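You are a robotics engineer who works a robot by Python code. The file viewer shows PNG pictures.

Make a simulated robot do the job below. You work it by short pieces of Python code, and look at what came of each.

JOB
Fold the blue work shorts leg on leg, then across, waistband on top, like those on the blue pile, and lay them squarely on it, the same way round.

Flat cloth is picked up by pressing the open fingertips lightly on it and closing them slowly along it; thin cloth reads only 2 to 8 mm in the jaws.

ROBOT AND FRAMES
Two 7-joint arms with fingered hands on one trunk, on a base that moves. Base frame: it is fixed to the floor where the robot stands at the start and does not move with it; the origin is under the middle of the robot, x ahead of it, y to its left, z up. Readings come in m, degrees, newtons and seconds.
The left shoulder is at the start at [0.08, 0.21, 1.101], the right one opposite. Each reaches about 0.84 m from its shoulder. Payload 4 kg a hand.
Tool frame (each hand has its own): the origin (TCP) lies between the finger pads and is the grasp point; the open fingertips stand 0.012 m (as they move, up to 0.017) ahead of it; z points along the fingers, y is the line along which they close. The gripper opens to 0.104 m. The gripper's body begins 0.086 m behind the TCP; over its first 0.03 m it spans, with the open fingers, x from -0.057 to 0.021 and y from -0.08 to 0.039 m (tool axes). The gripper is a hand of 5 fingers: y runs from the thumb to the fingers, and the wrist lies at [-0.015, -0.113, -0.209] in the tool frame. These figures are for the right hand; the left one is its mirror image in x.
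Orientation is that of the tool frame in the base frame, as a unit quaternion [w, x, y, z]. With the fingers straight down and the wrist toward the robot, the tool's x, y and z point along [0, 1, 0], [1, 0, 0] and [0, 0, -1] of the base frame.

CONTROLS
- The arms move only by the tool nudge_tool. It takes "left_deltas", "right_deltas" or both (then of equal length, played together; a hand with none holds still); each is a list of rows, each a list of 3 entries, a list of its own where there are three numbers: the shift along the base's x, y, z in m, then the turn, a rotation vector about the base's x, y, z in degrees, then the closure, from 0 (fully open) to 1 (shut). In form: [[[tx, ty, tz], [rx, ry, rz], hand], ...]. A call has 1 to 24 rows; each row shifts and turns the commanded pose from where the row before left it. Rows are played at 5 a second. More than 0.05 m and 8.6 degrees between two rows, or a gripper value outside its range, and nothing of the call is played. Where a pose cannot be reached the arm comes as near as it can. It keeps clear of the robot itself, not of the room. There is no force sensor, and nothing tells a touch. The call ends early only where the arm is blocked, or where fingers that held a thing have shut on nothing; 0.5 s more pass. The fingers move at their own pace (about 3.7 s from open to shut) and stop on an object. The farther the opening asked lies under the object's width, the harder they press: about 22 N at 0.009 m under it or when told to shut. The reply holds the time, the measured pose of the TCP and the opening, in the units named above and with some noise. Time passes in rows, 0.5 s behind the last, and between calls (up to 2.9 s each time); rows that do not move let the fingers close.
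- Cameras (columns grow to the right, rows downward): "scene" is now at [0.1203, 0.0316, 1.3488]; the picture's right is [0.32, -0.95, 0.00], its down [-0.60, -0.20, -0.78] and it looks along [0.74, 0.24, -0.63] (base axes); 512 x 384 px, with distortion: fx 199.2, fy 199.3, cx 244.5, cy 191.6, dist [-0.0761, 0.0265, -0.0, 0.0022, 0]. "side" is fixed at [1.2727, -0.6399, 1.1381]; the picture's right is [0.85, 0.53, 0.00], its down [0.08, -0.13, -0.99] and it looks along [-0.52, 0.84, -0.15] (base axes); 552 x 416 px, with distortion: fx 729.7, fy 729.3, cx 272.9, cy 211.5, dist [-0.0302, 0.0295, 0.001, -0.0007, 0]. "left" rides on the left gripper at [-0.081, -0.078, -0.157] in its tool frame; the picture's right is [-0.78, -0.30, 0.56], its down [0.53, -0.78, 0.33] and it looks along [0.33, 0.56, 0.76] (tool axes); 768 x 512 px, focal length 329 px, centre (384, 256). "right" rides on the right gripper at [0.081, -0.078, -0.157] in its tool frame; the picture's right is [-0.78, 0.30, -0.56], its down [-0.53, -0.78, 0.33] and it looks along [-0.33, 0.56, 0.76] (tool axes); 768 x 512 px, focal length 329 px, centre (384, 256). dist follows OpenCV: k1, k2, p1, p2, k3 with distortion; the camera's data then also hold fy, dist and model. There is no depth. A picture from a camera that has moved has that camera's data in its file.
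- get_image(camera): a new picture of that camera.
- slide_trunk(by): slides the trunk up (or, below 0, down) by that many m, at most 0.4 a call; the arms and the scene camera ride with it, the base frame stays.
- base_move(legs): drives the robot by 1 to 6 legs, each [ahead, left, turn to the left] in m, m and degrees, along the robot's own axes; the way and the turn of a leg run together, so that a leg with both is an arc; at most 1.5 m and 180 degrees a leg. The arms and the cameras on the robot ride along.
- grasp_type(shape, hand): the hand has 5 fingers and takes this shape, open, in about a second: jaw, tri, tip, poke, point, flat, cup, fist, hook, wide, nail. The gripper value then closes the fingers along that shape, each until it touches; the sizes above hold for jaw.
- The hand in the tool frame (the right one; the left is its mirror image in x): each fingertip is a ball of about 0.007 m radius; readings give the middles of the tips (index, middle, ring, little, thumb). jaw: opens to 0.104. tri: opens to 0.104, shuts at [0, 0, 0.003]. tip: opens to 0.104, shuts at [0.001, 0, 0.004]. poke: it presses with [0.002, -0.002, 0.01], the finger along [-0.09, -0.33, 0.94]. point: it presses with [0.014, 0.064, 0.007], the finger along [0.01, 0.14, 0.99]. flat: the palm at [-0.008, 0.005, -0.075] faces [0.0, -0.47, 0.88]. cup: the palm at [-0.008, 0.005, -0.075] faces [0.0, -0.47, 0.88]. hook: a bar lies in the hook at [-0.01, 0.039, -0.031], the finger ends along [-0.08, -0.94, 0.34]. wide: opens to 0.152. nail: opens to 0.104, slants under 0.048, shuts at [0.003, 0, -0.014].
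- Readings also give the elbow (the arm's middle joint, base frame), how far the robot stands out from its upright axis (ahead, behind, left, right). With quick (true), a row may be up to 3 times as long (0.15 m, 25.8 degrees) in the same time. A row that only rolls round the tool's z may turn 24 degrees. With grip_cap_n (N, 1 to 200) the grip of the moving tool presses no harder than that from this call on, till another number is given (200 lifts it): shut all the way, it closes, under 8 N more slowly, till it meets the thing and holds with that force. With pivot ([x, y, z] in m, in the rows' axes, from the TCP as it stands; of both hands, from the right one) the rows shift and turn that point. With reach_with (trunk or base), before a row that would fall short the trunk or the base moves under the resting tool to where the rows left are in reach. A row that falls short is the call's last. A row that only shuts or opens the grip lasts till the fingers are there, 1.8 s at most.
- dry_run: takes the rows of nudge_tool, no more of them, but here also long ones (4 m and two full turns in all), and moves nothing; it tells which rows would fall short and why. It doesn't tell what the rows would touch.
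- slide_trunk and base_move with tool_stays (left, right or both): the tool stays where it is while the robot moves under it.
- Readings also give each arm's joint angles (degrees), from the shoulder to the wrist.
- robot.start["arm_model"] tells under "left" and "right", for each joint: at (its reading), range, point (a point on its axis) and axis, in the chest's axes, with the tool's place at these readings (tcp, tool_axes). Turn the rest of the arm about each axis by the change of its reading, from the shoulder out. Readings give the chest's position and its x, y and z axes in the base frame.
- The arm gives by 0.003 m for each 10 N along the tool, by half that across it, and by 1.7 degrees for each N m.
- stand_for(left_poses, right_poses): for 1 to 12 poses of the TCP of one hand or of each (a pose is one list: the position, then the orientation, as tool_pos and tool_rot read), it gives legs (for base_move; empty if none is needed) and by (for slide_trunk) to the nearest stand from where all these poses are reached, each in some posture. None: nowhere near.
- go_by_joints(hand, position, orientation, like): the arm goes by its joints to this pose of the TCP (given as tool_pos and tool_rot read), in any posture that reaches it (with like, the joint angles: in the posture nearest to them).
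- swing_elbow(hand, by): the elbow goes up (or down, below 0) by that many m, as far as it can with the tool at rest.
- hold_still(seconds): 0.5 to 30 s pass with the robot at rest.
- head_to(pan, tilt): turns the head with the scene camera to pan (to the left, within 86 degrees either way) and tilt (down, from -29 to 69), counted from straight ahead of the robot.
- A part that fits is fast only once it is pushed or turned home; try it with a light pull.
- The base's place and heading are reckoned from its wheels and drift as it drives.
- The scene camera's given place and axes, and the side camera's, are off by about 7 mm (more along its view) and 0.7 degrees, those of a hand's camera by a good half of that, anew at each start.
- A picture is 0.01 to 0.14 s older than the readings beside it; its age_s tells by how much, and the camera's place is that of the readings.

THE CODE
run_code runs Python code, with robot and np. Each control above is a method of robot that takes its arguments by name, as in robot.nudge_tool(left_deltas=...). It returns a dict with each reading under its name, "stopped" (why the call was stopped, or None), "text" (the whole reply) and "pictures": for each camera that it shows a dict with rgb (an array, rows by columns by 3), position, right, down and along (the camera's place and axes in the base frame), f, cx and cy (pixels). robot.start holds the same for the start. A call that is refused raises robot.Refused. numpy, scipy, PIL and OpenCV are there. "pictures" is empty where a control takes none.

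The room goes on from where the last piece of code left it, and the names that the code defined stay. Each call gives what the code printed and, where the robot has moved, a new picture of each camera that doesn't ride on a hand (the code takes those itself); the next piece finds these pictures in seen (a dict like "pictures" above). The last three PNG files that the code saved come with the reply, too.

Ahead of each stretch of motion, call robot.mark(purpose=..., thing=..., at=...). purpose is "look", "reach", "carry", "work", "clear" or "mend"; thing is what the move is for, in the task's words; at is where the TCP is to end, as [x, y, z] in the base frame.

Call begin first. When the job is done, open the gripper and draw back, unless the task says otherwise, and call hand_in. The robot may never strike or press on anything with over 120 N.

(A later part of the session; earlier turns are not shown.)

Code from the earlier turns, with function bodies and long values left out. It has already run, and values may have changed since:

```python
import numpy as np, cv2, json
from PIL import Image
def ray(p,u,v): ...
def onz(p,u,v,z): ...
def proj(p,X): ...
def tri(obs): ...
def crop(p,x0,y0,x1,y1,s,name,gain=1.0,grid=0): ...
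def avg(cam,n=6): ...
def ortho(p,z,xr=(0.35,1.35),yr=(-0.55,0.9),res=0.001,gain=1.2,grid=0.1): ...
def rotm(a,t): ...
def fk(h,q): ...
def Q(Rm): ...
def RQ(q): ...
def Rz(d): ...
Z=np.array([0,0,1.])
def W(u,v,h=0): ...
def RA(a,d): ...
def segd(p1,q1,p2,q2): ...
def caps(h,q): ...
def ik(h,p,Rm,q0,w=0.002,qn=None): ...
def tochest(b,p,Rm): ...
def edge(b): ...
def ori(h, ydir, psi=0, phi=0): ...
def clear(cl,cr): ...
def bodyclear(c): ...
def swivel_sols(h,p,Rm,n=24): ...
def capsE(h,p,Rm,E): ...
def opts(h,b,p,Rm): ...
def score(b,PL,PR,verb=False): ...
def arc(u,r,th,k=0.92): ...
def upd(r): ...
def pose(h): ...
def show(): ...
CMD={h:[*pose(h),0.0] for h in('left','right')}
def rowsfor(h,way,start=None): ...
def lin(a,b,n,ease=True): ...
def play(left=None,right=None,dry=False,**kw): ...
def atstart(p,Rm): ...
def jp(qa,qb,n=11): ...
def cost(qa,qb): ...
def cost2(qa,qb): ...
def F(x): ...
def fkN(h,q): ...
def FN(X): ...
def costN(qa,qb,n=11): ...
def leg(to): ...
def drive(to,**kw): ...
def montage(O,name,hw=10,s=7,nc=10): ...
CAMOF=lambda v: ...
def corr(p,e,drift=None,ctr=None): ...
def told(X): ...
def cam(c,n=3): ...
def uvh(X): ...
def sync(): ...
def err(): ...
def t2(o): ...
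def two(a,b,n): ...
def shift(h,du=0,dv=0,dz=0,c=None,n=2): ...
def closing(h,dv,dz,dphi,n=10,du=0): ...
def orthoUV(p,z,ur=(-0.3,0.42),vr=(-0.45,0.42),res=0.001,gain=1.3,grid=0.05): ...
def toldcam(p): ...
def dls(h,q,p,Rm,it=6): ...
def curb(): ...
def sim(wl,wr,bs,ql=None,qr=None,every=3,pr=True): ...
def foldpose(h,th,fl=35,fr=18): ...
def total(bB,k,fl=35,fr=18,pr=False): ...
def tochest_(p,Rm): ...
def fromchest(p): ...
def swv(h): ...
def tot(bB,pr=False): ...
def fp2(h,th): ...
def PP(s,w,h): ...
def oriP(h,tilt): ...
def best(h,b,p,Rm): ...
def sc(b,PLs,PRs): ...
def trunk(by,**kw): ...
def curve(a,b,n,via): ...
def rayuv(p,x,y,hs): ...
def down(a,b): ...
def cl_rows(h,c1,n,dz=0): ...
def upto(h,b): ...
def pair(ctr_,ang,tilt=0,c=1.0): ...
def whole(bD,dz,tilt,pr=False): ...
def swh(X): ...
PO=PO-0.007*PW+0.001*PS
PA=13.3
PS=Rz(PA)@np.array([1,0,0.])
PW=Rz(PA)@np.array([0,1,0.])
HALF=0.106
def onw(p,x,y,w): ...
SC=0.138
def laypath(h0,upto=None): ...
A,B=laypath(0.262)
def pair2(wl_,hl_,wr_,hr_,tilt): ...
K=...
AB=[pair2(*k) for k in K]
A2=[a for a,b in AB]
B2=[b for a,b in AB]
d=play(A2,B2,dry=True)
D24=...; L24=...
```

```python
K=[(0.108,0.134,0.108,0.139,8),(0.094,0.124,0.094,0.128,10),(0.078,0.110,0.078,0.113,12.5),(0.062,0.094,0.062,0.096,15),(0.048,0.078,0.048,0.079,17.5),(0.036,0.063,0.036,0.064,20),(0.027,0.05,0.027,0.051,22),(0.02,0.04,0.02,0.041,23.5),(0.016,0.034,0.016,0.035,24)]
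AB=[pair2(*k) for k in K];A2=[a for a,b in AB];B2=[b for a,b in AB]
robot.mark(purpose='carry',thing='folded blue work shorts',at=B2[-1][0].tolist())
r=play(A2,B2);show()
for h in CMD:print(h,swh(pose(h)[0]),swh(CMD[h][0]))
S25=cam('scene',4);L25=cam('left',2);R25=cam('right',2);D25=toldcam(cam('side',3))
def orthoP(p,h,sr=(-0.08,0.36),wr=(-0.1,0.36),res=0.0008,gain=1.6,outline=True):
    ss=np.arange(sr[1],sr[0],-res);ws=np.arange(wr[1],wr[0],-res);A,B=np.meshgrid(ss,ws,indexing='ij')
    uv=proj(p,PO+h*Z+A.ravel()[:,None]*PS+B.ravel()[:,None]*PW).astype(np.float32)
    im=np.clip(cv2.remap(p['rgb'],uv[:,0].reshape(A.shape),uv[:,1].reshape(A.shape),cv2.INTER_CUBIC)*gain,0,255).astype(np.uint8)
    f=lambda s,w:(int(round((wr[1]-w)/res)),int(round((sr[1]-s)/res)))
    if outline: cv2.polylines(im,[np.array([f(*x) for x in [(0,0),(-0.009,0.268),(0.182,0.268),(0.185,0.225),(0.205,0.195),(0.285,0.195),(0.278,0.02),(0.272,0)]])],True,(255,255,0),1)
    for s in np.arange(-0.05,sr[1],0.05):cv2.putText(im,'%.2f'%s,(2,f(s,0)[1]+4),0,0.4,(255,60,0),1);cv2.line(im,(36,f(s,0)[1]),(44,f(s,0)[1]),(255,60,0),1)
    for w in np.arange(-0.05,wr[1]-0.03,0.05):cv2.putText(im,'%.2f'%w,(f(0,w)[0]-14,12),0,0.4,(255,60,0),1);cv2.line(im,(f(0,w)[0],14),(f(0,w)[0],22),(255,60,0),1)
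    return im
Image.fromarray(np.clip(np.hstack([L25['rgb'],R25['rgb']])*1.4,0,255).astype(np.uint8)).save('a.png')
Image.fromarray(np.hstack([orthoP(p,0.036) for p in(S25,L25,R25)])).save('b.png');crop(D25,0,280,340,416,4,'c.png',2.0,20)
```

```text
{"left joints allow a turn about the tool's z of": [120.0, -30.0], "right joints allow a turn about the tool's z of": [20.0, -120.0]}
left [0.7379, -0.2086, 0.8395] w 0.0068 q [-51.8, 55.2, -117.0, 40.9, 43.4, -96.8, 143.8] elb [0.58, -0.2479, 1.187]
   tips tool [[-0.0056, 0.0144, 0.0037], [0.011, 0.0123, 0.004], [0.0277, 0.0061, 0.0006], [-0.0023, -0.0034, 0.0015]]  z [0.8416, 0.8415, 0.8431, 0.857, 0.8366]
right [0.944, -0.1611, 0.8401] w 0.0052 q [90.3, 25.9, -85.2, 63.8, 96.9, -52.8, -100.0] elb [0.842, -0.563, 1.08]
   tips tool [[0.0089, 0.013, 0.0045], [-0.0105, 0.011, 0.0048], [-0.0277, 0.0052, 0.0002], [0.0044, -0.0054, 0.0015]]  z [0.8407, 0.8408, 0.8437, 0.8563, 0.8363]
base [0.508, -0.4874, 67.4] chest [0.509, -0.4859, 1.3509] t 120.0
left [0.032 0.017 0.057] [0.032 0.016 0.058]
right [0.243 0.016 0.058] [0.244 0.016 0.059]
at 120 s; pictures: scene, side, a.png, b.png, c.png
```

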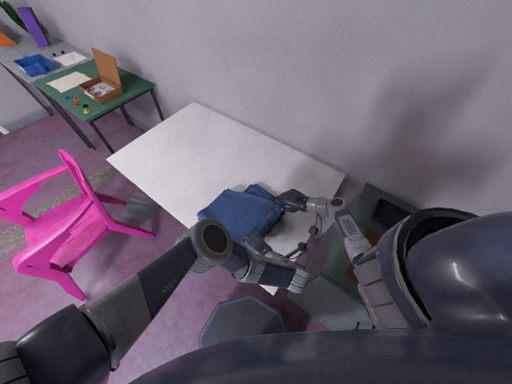

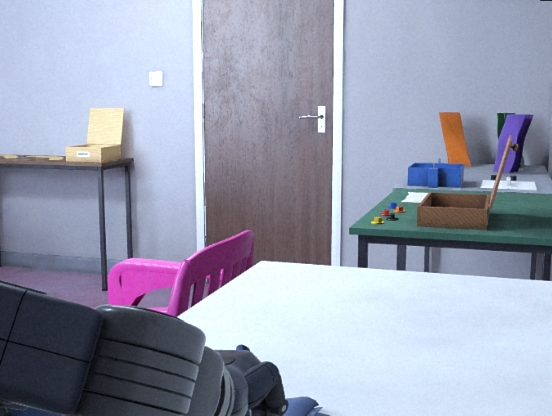

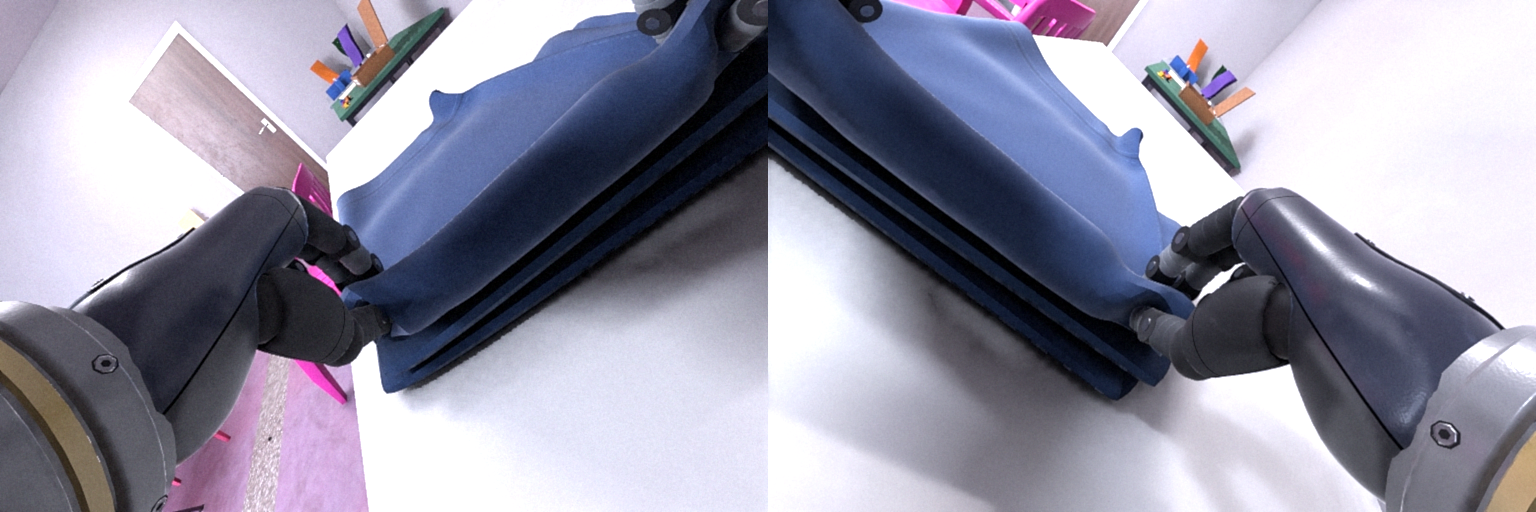

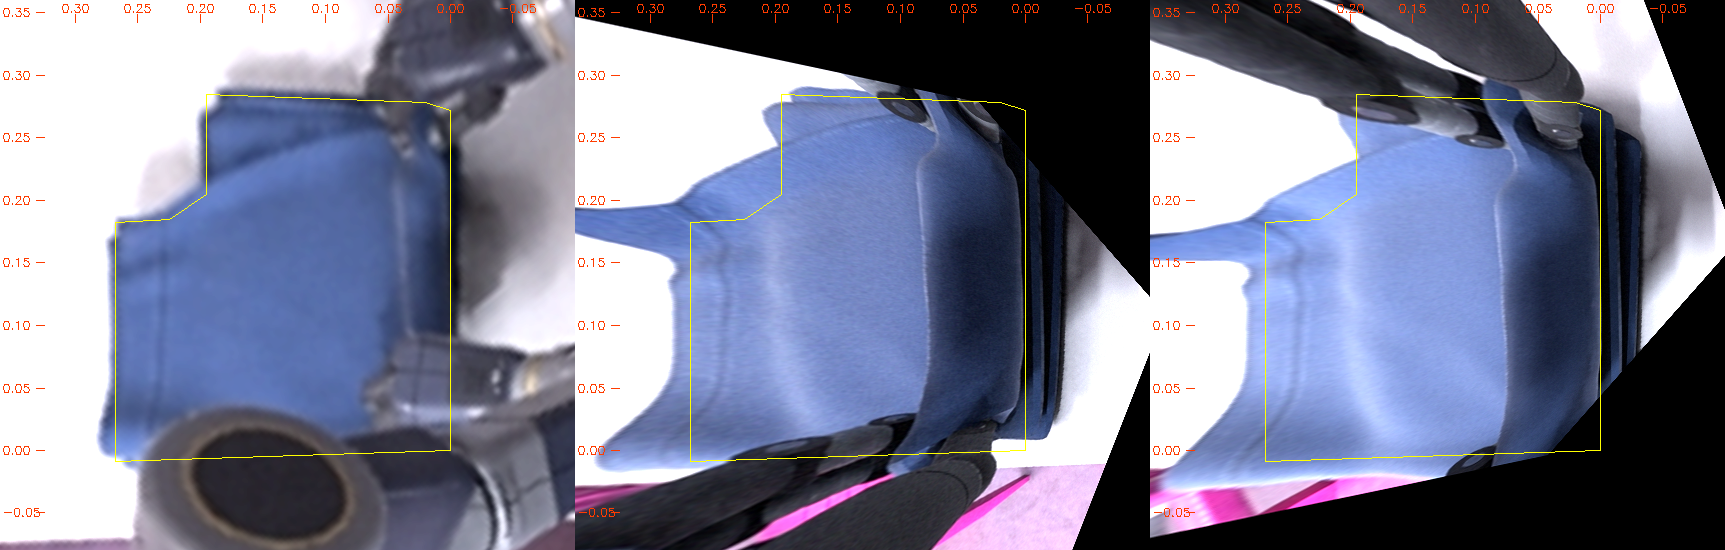

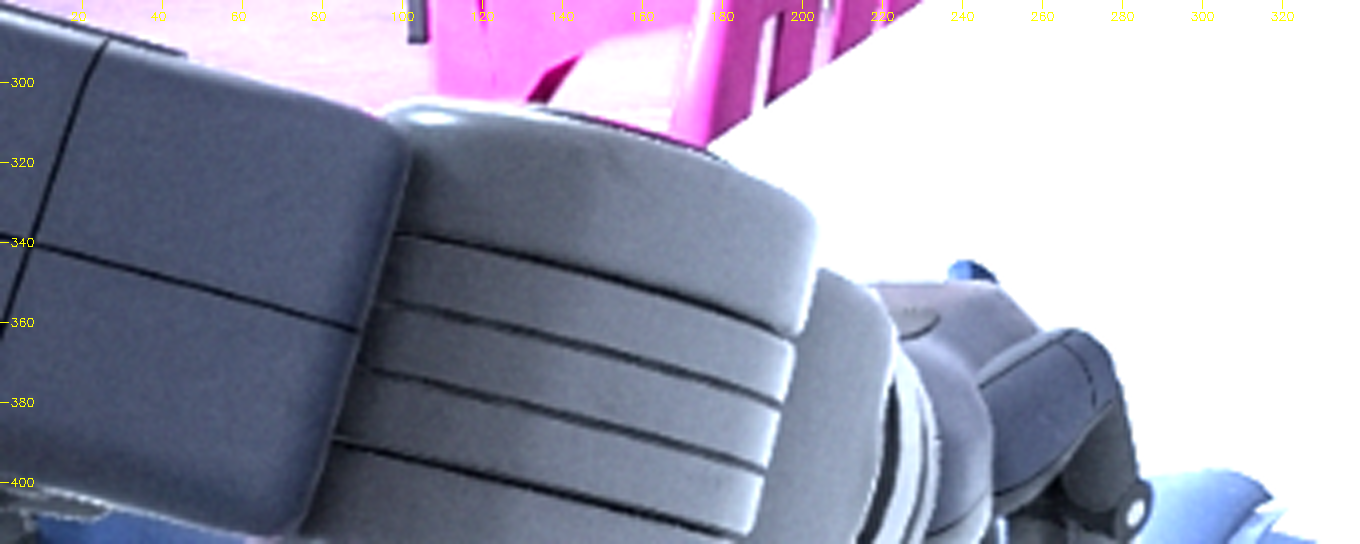

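```python
def rel(w_,h_,tilt,c,ds=0):
    l,r_=pair(PP(SC,w_,h_+0.024),PA+90,tilt,c);return (l[0]-ds*PS,l[1],c),(r_[0]+0.5*ds*PS,r_[1],c)
K=[(0.012,0.029,26,1,0),(0.009,0.025,27.5,1,0),(0.008,0.024,28,0.95,0),(0.008,0.024,28,0.9,0),(0.007,0.024,28,0.85,0),(0.006,0.025,28,0.8,0.001),(0.005,0.026,28,0.75,0.003),(0.004,0.027,28,0.7,0.006),(0.003,0.028,28,0.65,0.010),(0.002,0.029,28,0.62,0.014)]
AB=[rel(*k) for k in K];A2=[a for a,b in AB];B2=[b for a,b in AB]
d=play(A2,B2,dry=True)
if 'every row is in reach' in d['text']:
    robot.mark(purpose='clear',thing='folded blue work shorts',at=B2[-1][0].tolist())
    r=play(A2,B2);show()
    S26=cam('scene',4);L26=cam('left',3);R26=cam('right',3)
    crop(L26,280,160,560,420,4,'a.png',2.0,20);crop(R26,220,160,500,420,4,'b.png',2.0,20)
    Image.fromarray(np.hstack([orthoP(p,0.036) for p in(S26,L26,R26)])).save('c.png')
```

```text
every row is in reach
left fingertips at the last pose, as now bent (base frame): [[0.731, -0.211, 0.837], [0.716, -0.214, 0.837], [0.699, -0.222, 0.838], [0.686, -0.228, 0.852], [0.73, -0.228, 0.832]]
right fingertips at the last pose, as now bent (base frame): [[0.94, -0.163, 0.835], [0.96, -0.158, 0.836], [0.978, -0.159, 0.838], [0.992, -0.158, 0.85], [0.951, -0.179, 0.83]]
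{"left joints allow a turn about the tool's z of": [130.0, -30.0], "right joints allow a turn about the tool's z of": [20.0, -110.0]}
left [0.7274, -0.2266, 0.8339] w 0.0396 q [-58.3, 52.3, -115.4, 35.4, 43.4, -99.7, 145.0] elb [0.579, -0.277, 1.174]
   tips tool [[-0.0056, 0.0264, 0.0042], [0.012, 0.0266, 0.0045], [0.028, 0.0269, -0.0004], [0.0003, -0.0284, 0.0041]]  z [0.8421, 0.8432, 0.8487, 0.8609, 0.817]
right [0.9541, -0.1727, 0.8333] w 0.0389 q [90.0, 25.0, -80.9, 58.3, 102.1, -57.4, -108.8] elb [0.838, -0.56, 1.078]
   tips tool [[0.0061, 0.0271, 0.0044], [-0.0105, 0.0263, 0.0044], [-0.028, 0.0277, 0.0003], [0.0003, -0.0265, 0.0036]]  z [0.8415, 0.8423, 0.8477, 0.8597, 0.8179]
base [0.508, -0.4874, 67.4] chest [0.509, -0.4864, 1.3509] t 122.6
at 123 s; pictures: scene, side, a.png, b.png, c.png
```

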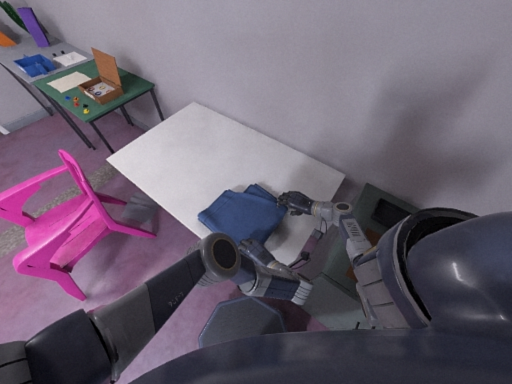

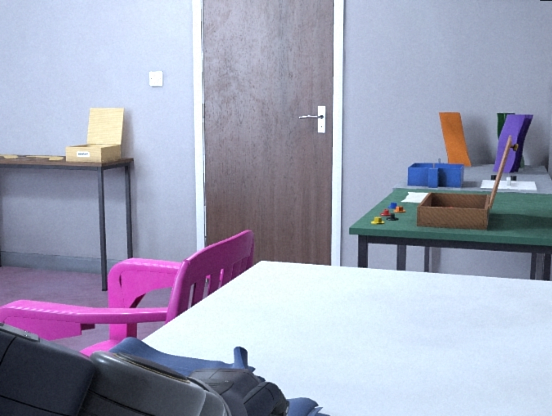

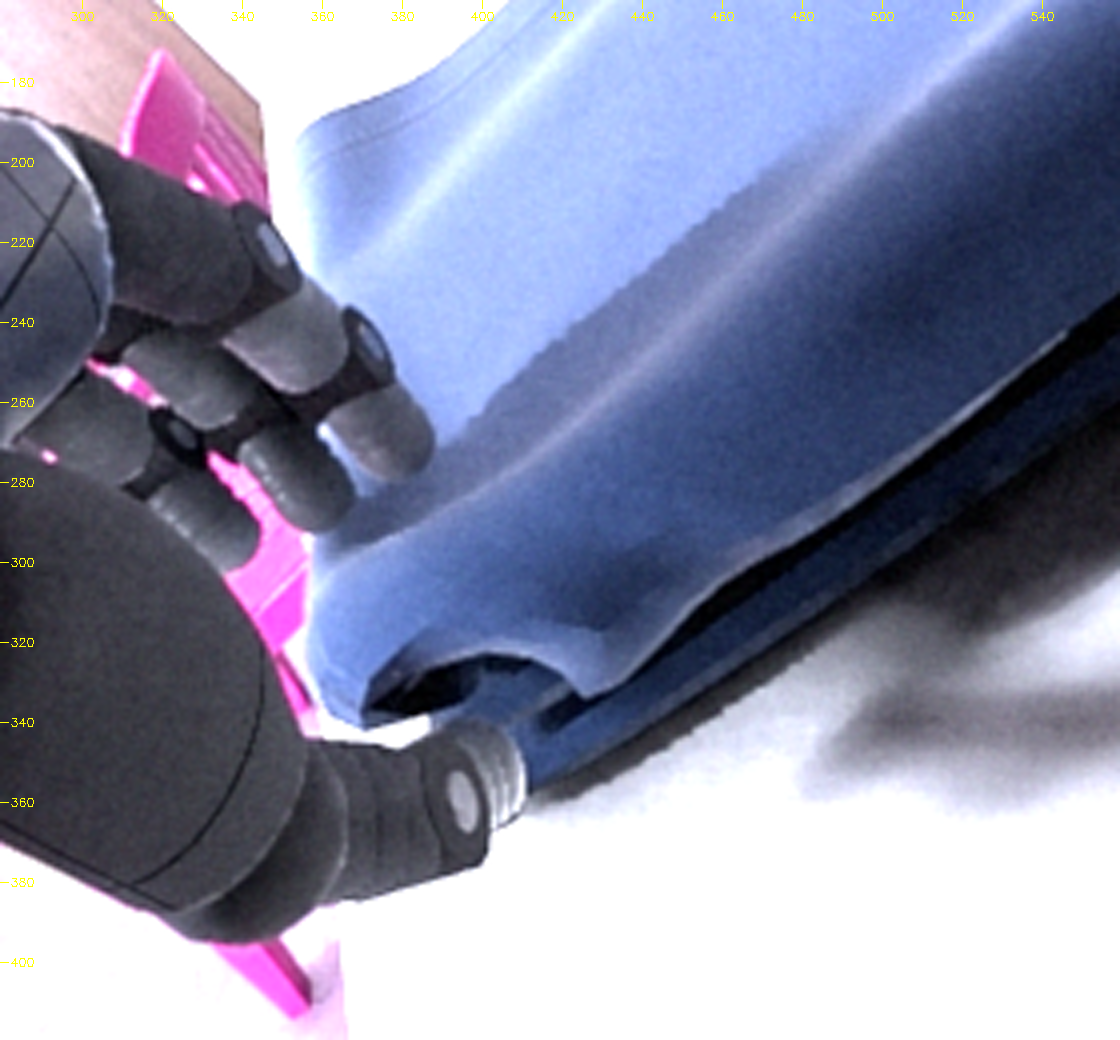

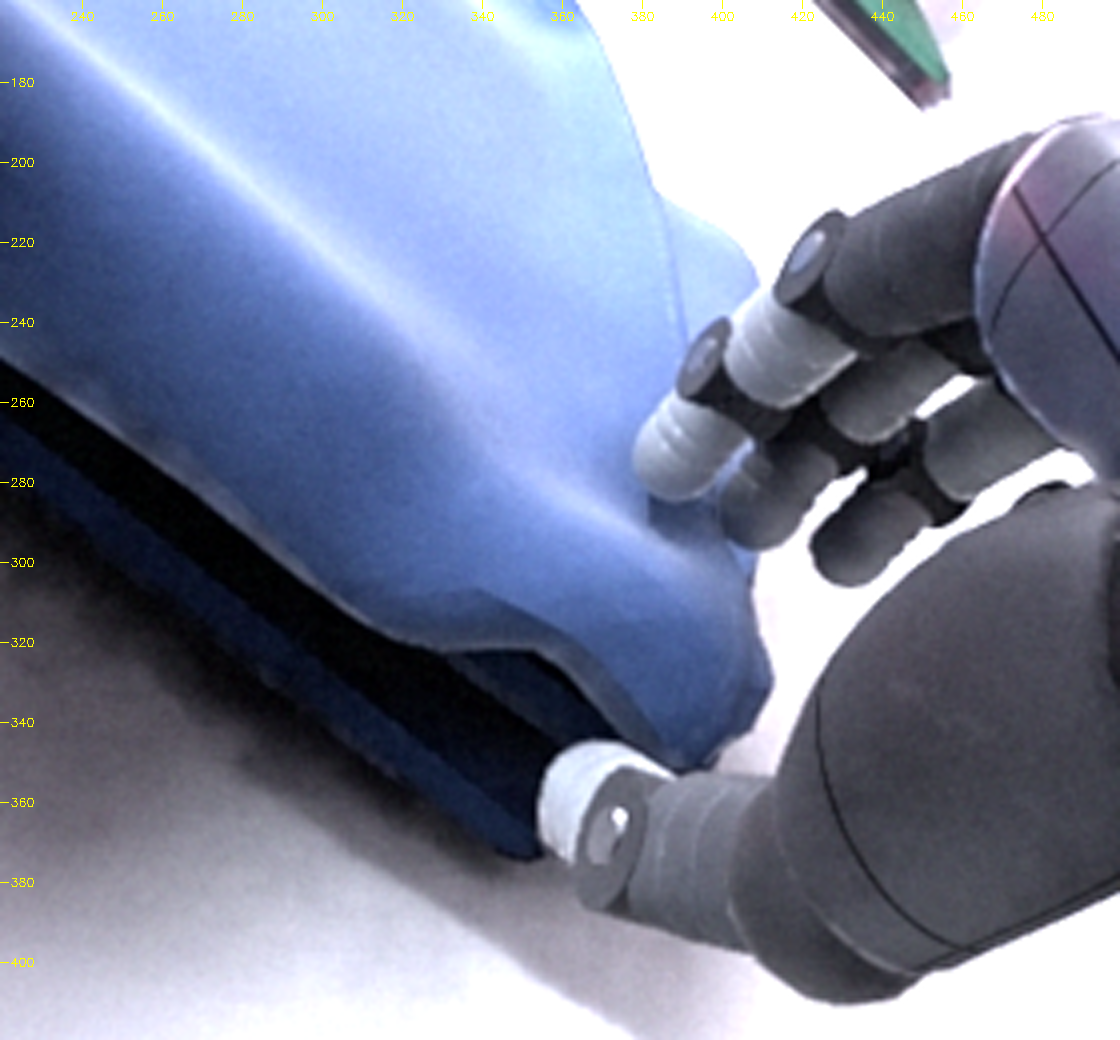

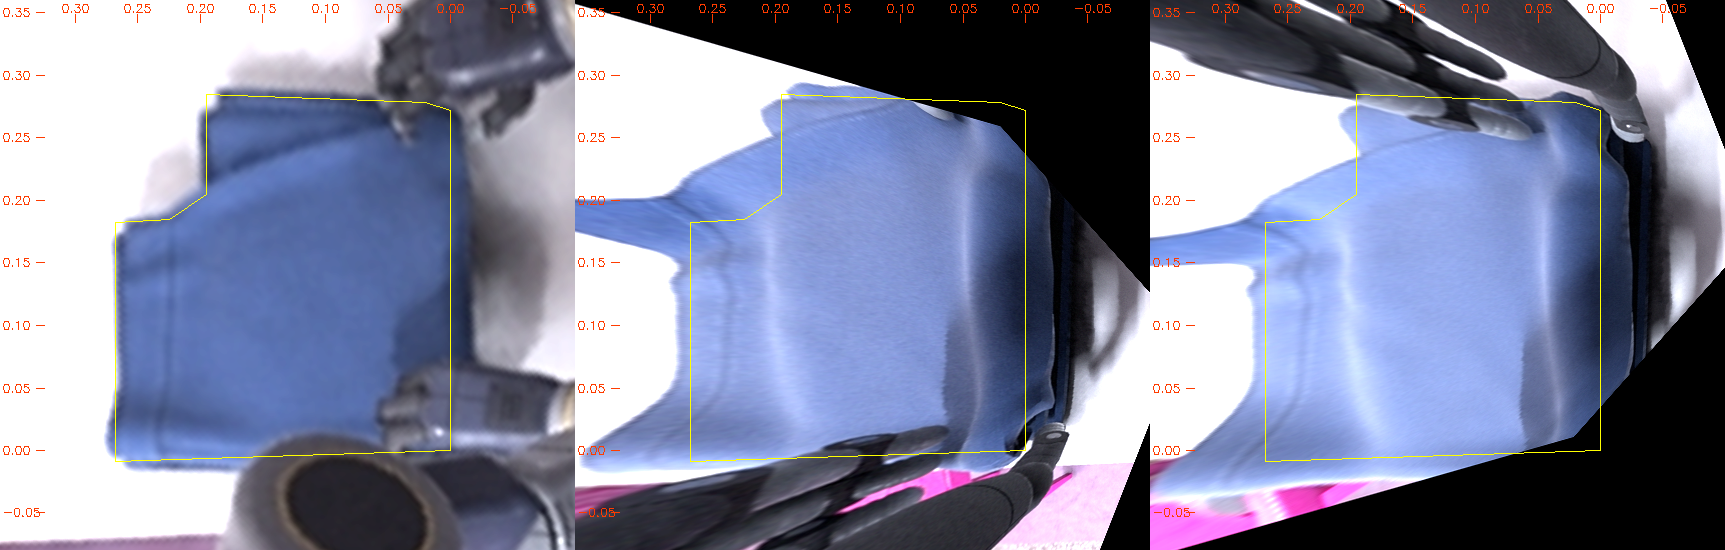

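```python
K=[(-0.002,0.032,28,0.58,0.016),(-0.009,0.04,27,0.54,0.018),(-0.017,0.054,25,0.5,0.02),(-0.024,0.074,22,0.46,0.022),(-0.028,0.098,19,0.42,0.024),(-0.03,0.124,16,0.38,0.026),(-0.03,0.15,13,0.34,0.028),(-0.03,0.172,11,0.3,0.03),(-0.03,0.187,10,0.28,0.03),(-0.03,0.193,10,0.28,0.03)]
AB=[rel(*k) for k in K];A2=[a for a,b in AB];B2=[b for a,b in AB]
d=play(A2,B2,dry=True)
if 'every row is in reach' in d['text']:
    robot.mark(purpose='clear',thing='folded blue work shorts',at=B2[-1][0].tolist())
    r=play(A2,B2);show()
    S27=cam('scene',4);L27=cam('left',3);R27=cam('right',3);D27=toldcam(cam('side',4))
    Image.fromarray(np.clip(np.hstack([L27['rgb'],R27['rgb']])*1.4,0,255).astype(np.uint8)).save('a.png');crop(D27,0,300,360,416,4,'b.png',1.7,20)
    Image.fromarray(np.hstack([orthoP(p,0.036) for p in(S27,L27,R27)])).save('c.png')
```

```text
every row is in reach
left fingertips at the last pose, as now bent (base frame): [[0.723, -0.233, 0.999], [0.706, -0.235, 0.999], [0.69, -0.237, 1.004], [0.676, -0.238, 1.016], [0.722, -0.288, 0.99]]
right fingertips at the last pose, as now bent (base frame): [[0.953, -0.179, 0.998], [0.969, -0.173, 0.999], [0.985, -0.166, 1.003], [0.998, -0.162, 1.016], [0.979, -0.226, 0.99]]
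{"left joints allow a turn about the tool's z of": [120.0, -30.0], "right joints allow a turn about the tool's z of": [140.0, -150.0]}
left [0.7201, -0.2613, 0.9976] w 0.0744 q [-35.9, 76.9, -110.3, 84.0, 57.5, -111.3, 151.3] elb [0.584, -0.164, 1.29]
   tips tool [[-0.0055, 0.0455, 0.004], [0.0114, 0.045, 0.0044], [0.0266, 0.0459, 0.0], [0.0007, -0.0457, 0.0029]]  z [1.0014, 1.0013, 1.0062, 1.019, 0.9869]
right [0.9693, -0.2029, 0.9981] w 0.0737 q [94.6, 47.1, -87.5, 94.9, 82.8, -63.5, -54.6] elb [0.916, -0.612, 1.146]
   tips tool [[0.0066, 0.0436, 0.0045], [-0.0108, 0.0438, 0.0039], [-0.0279, 0.0451, -0.0004], [-0.0005, -0.0452, 0.0023]]  z [1.0009, 1.002, 1.0068, 1.0198, 0.9882]
base [0.508, -0.4874, 67.4] chest [0.5093, -0.4862, 1.3509] t 125.1
at 125 s; pictures: scene, side, a.png, b.png, c.png
```

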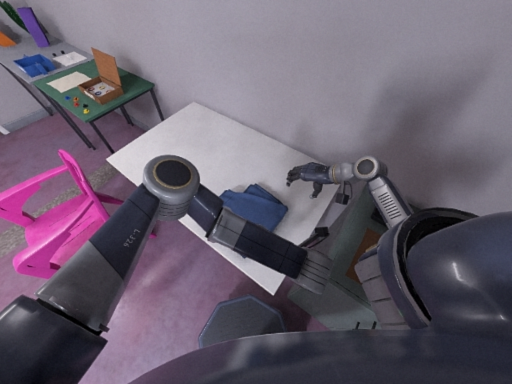

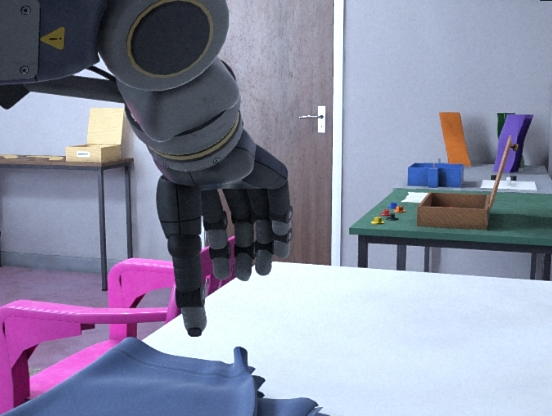

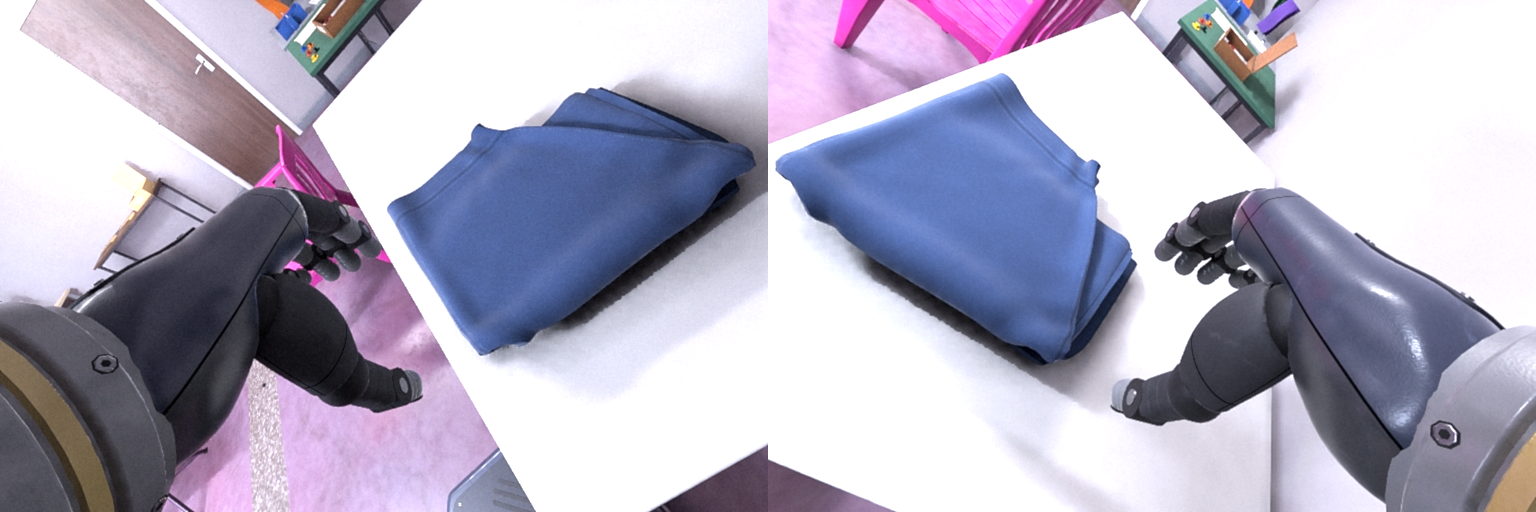

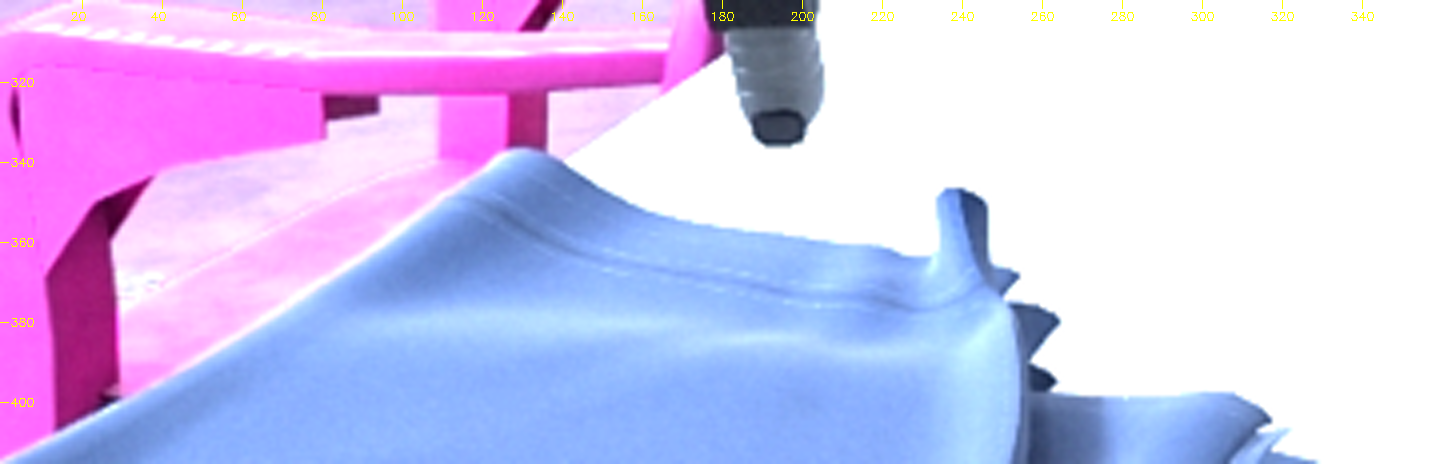

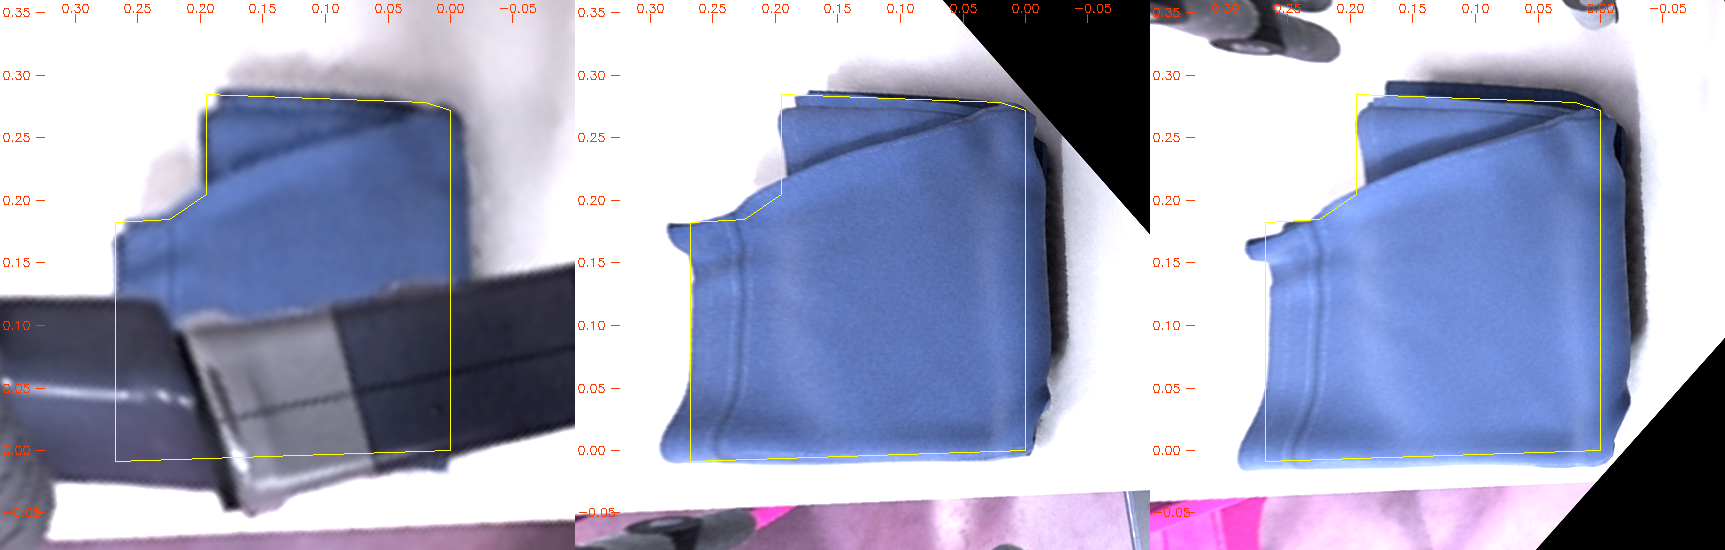

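Request:
hand_in()

```text
Handed in.
```

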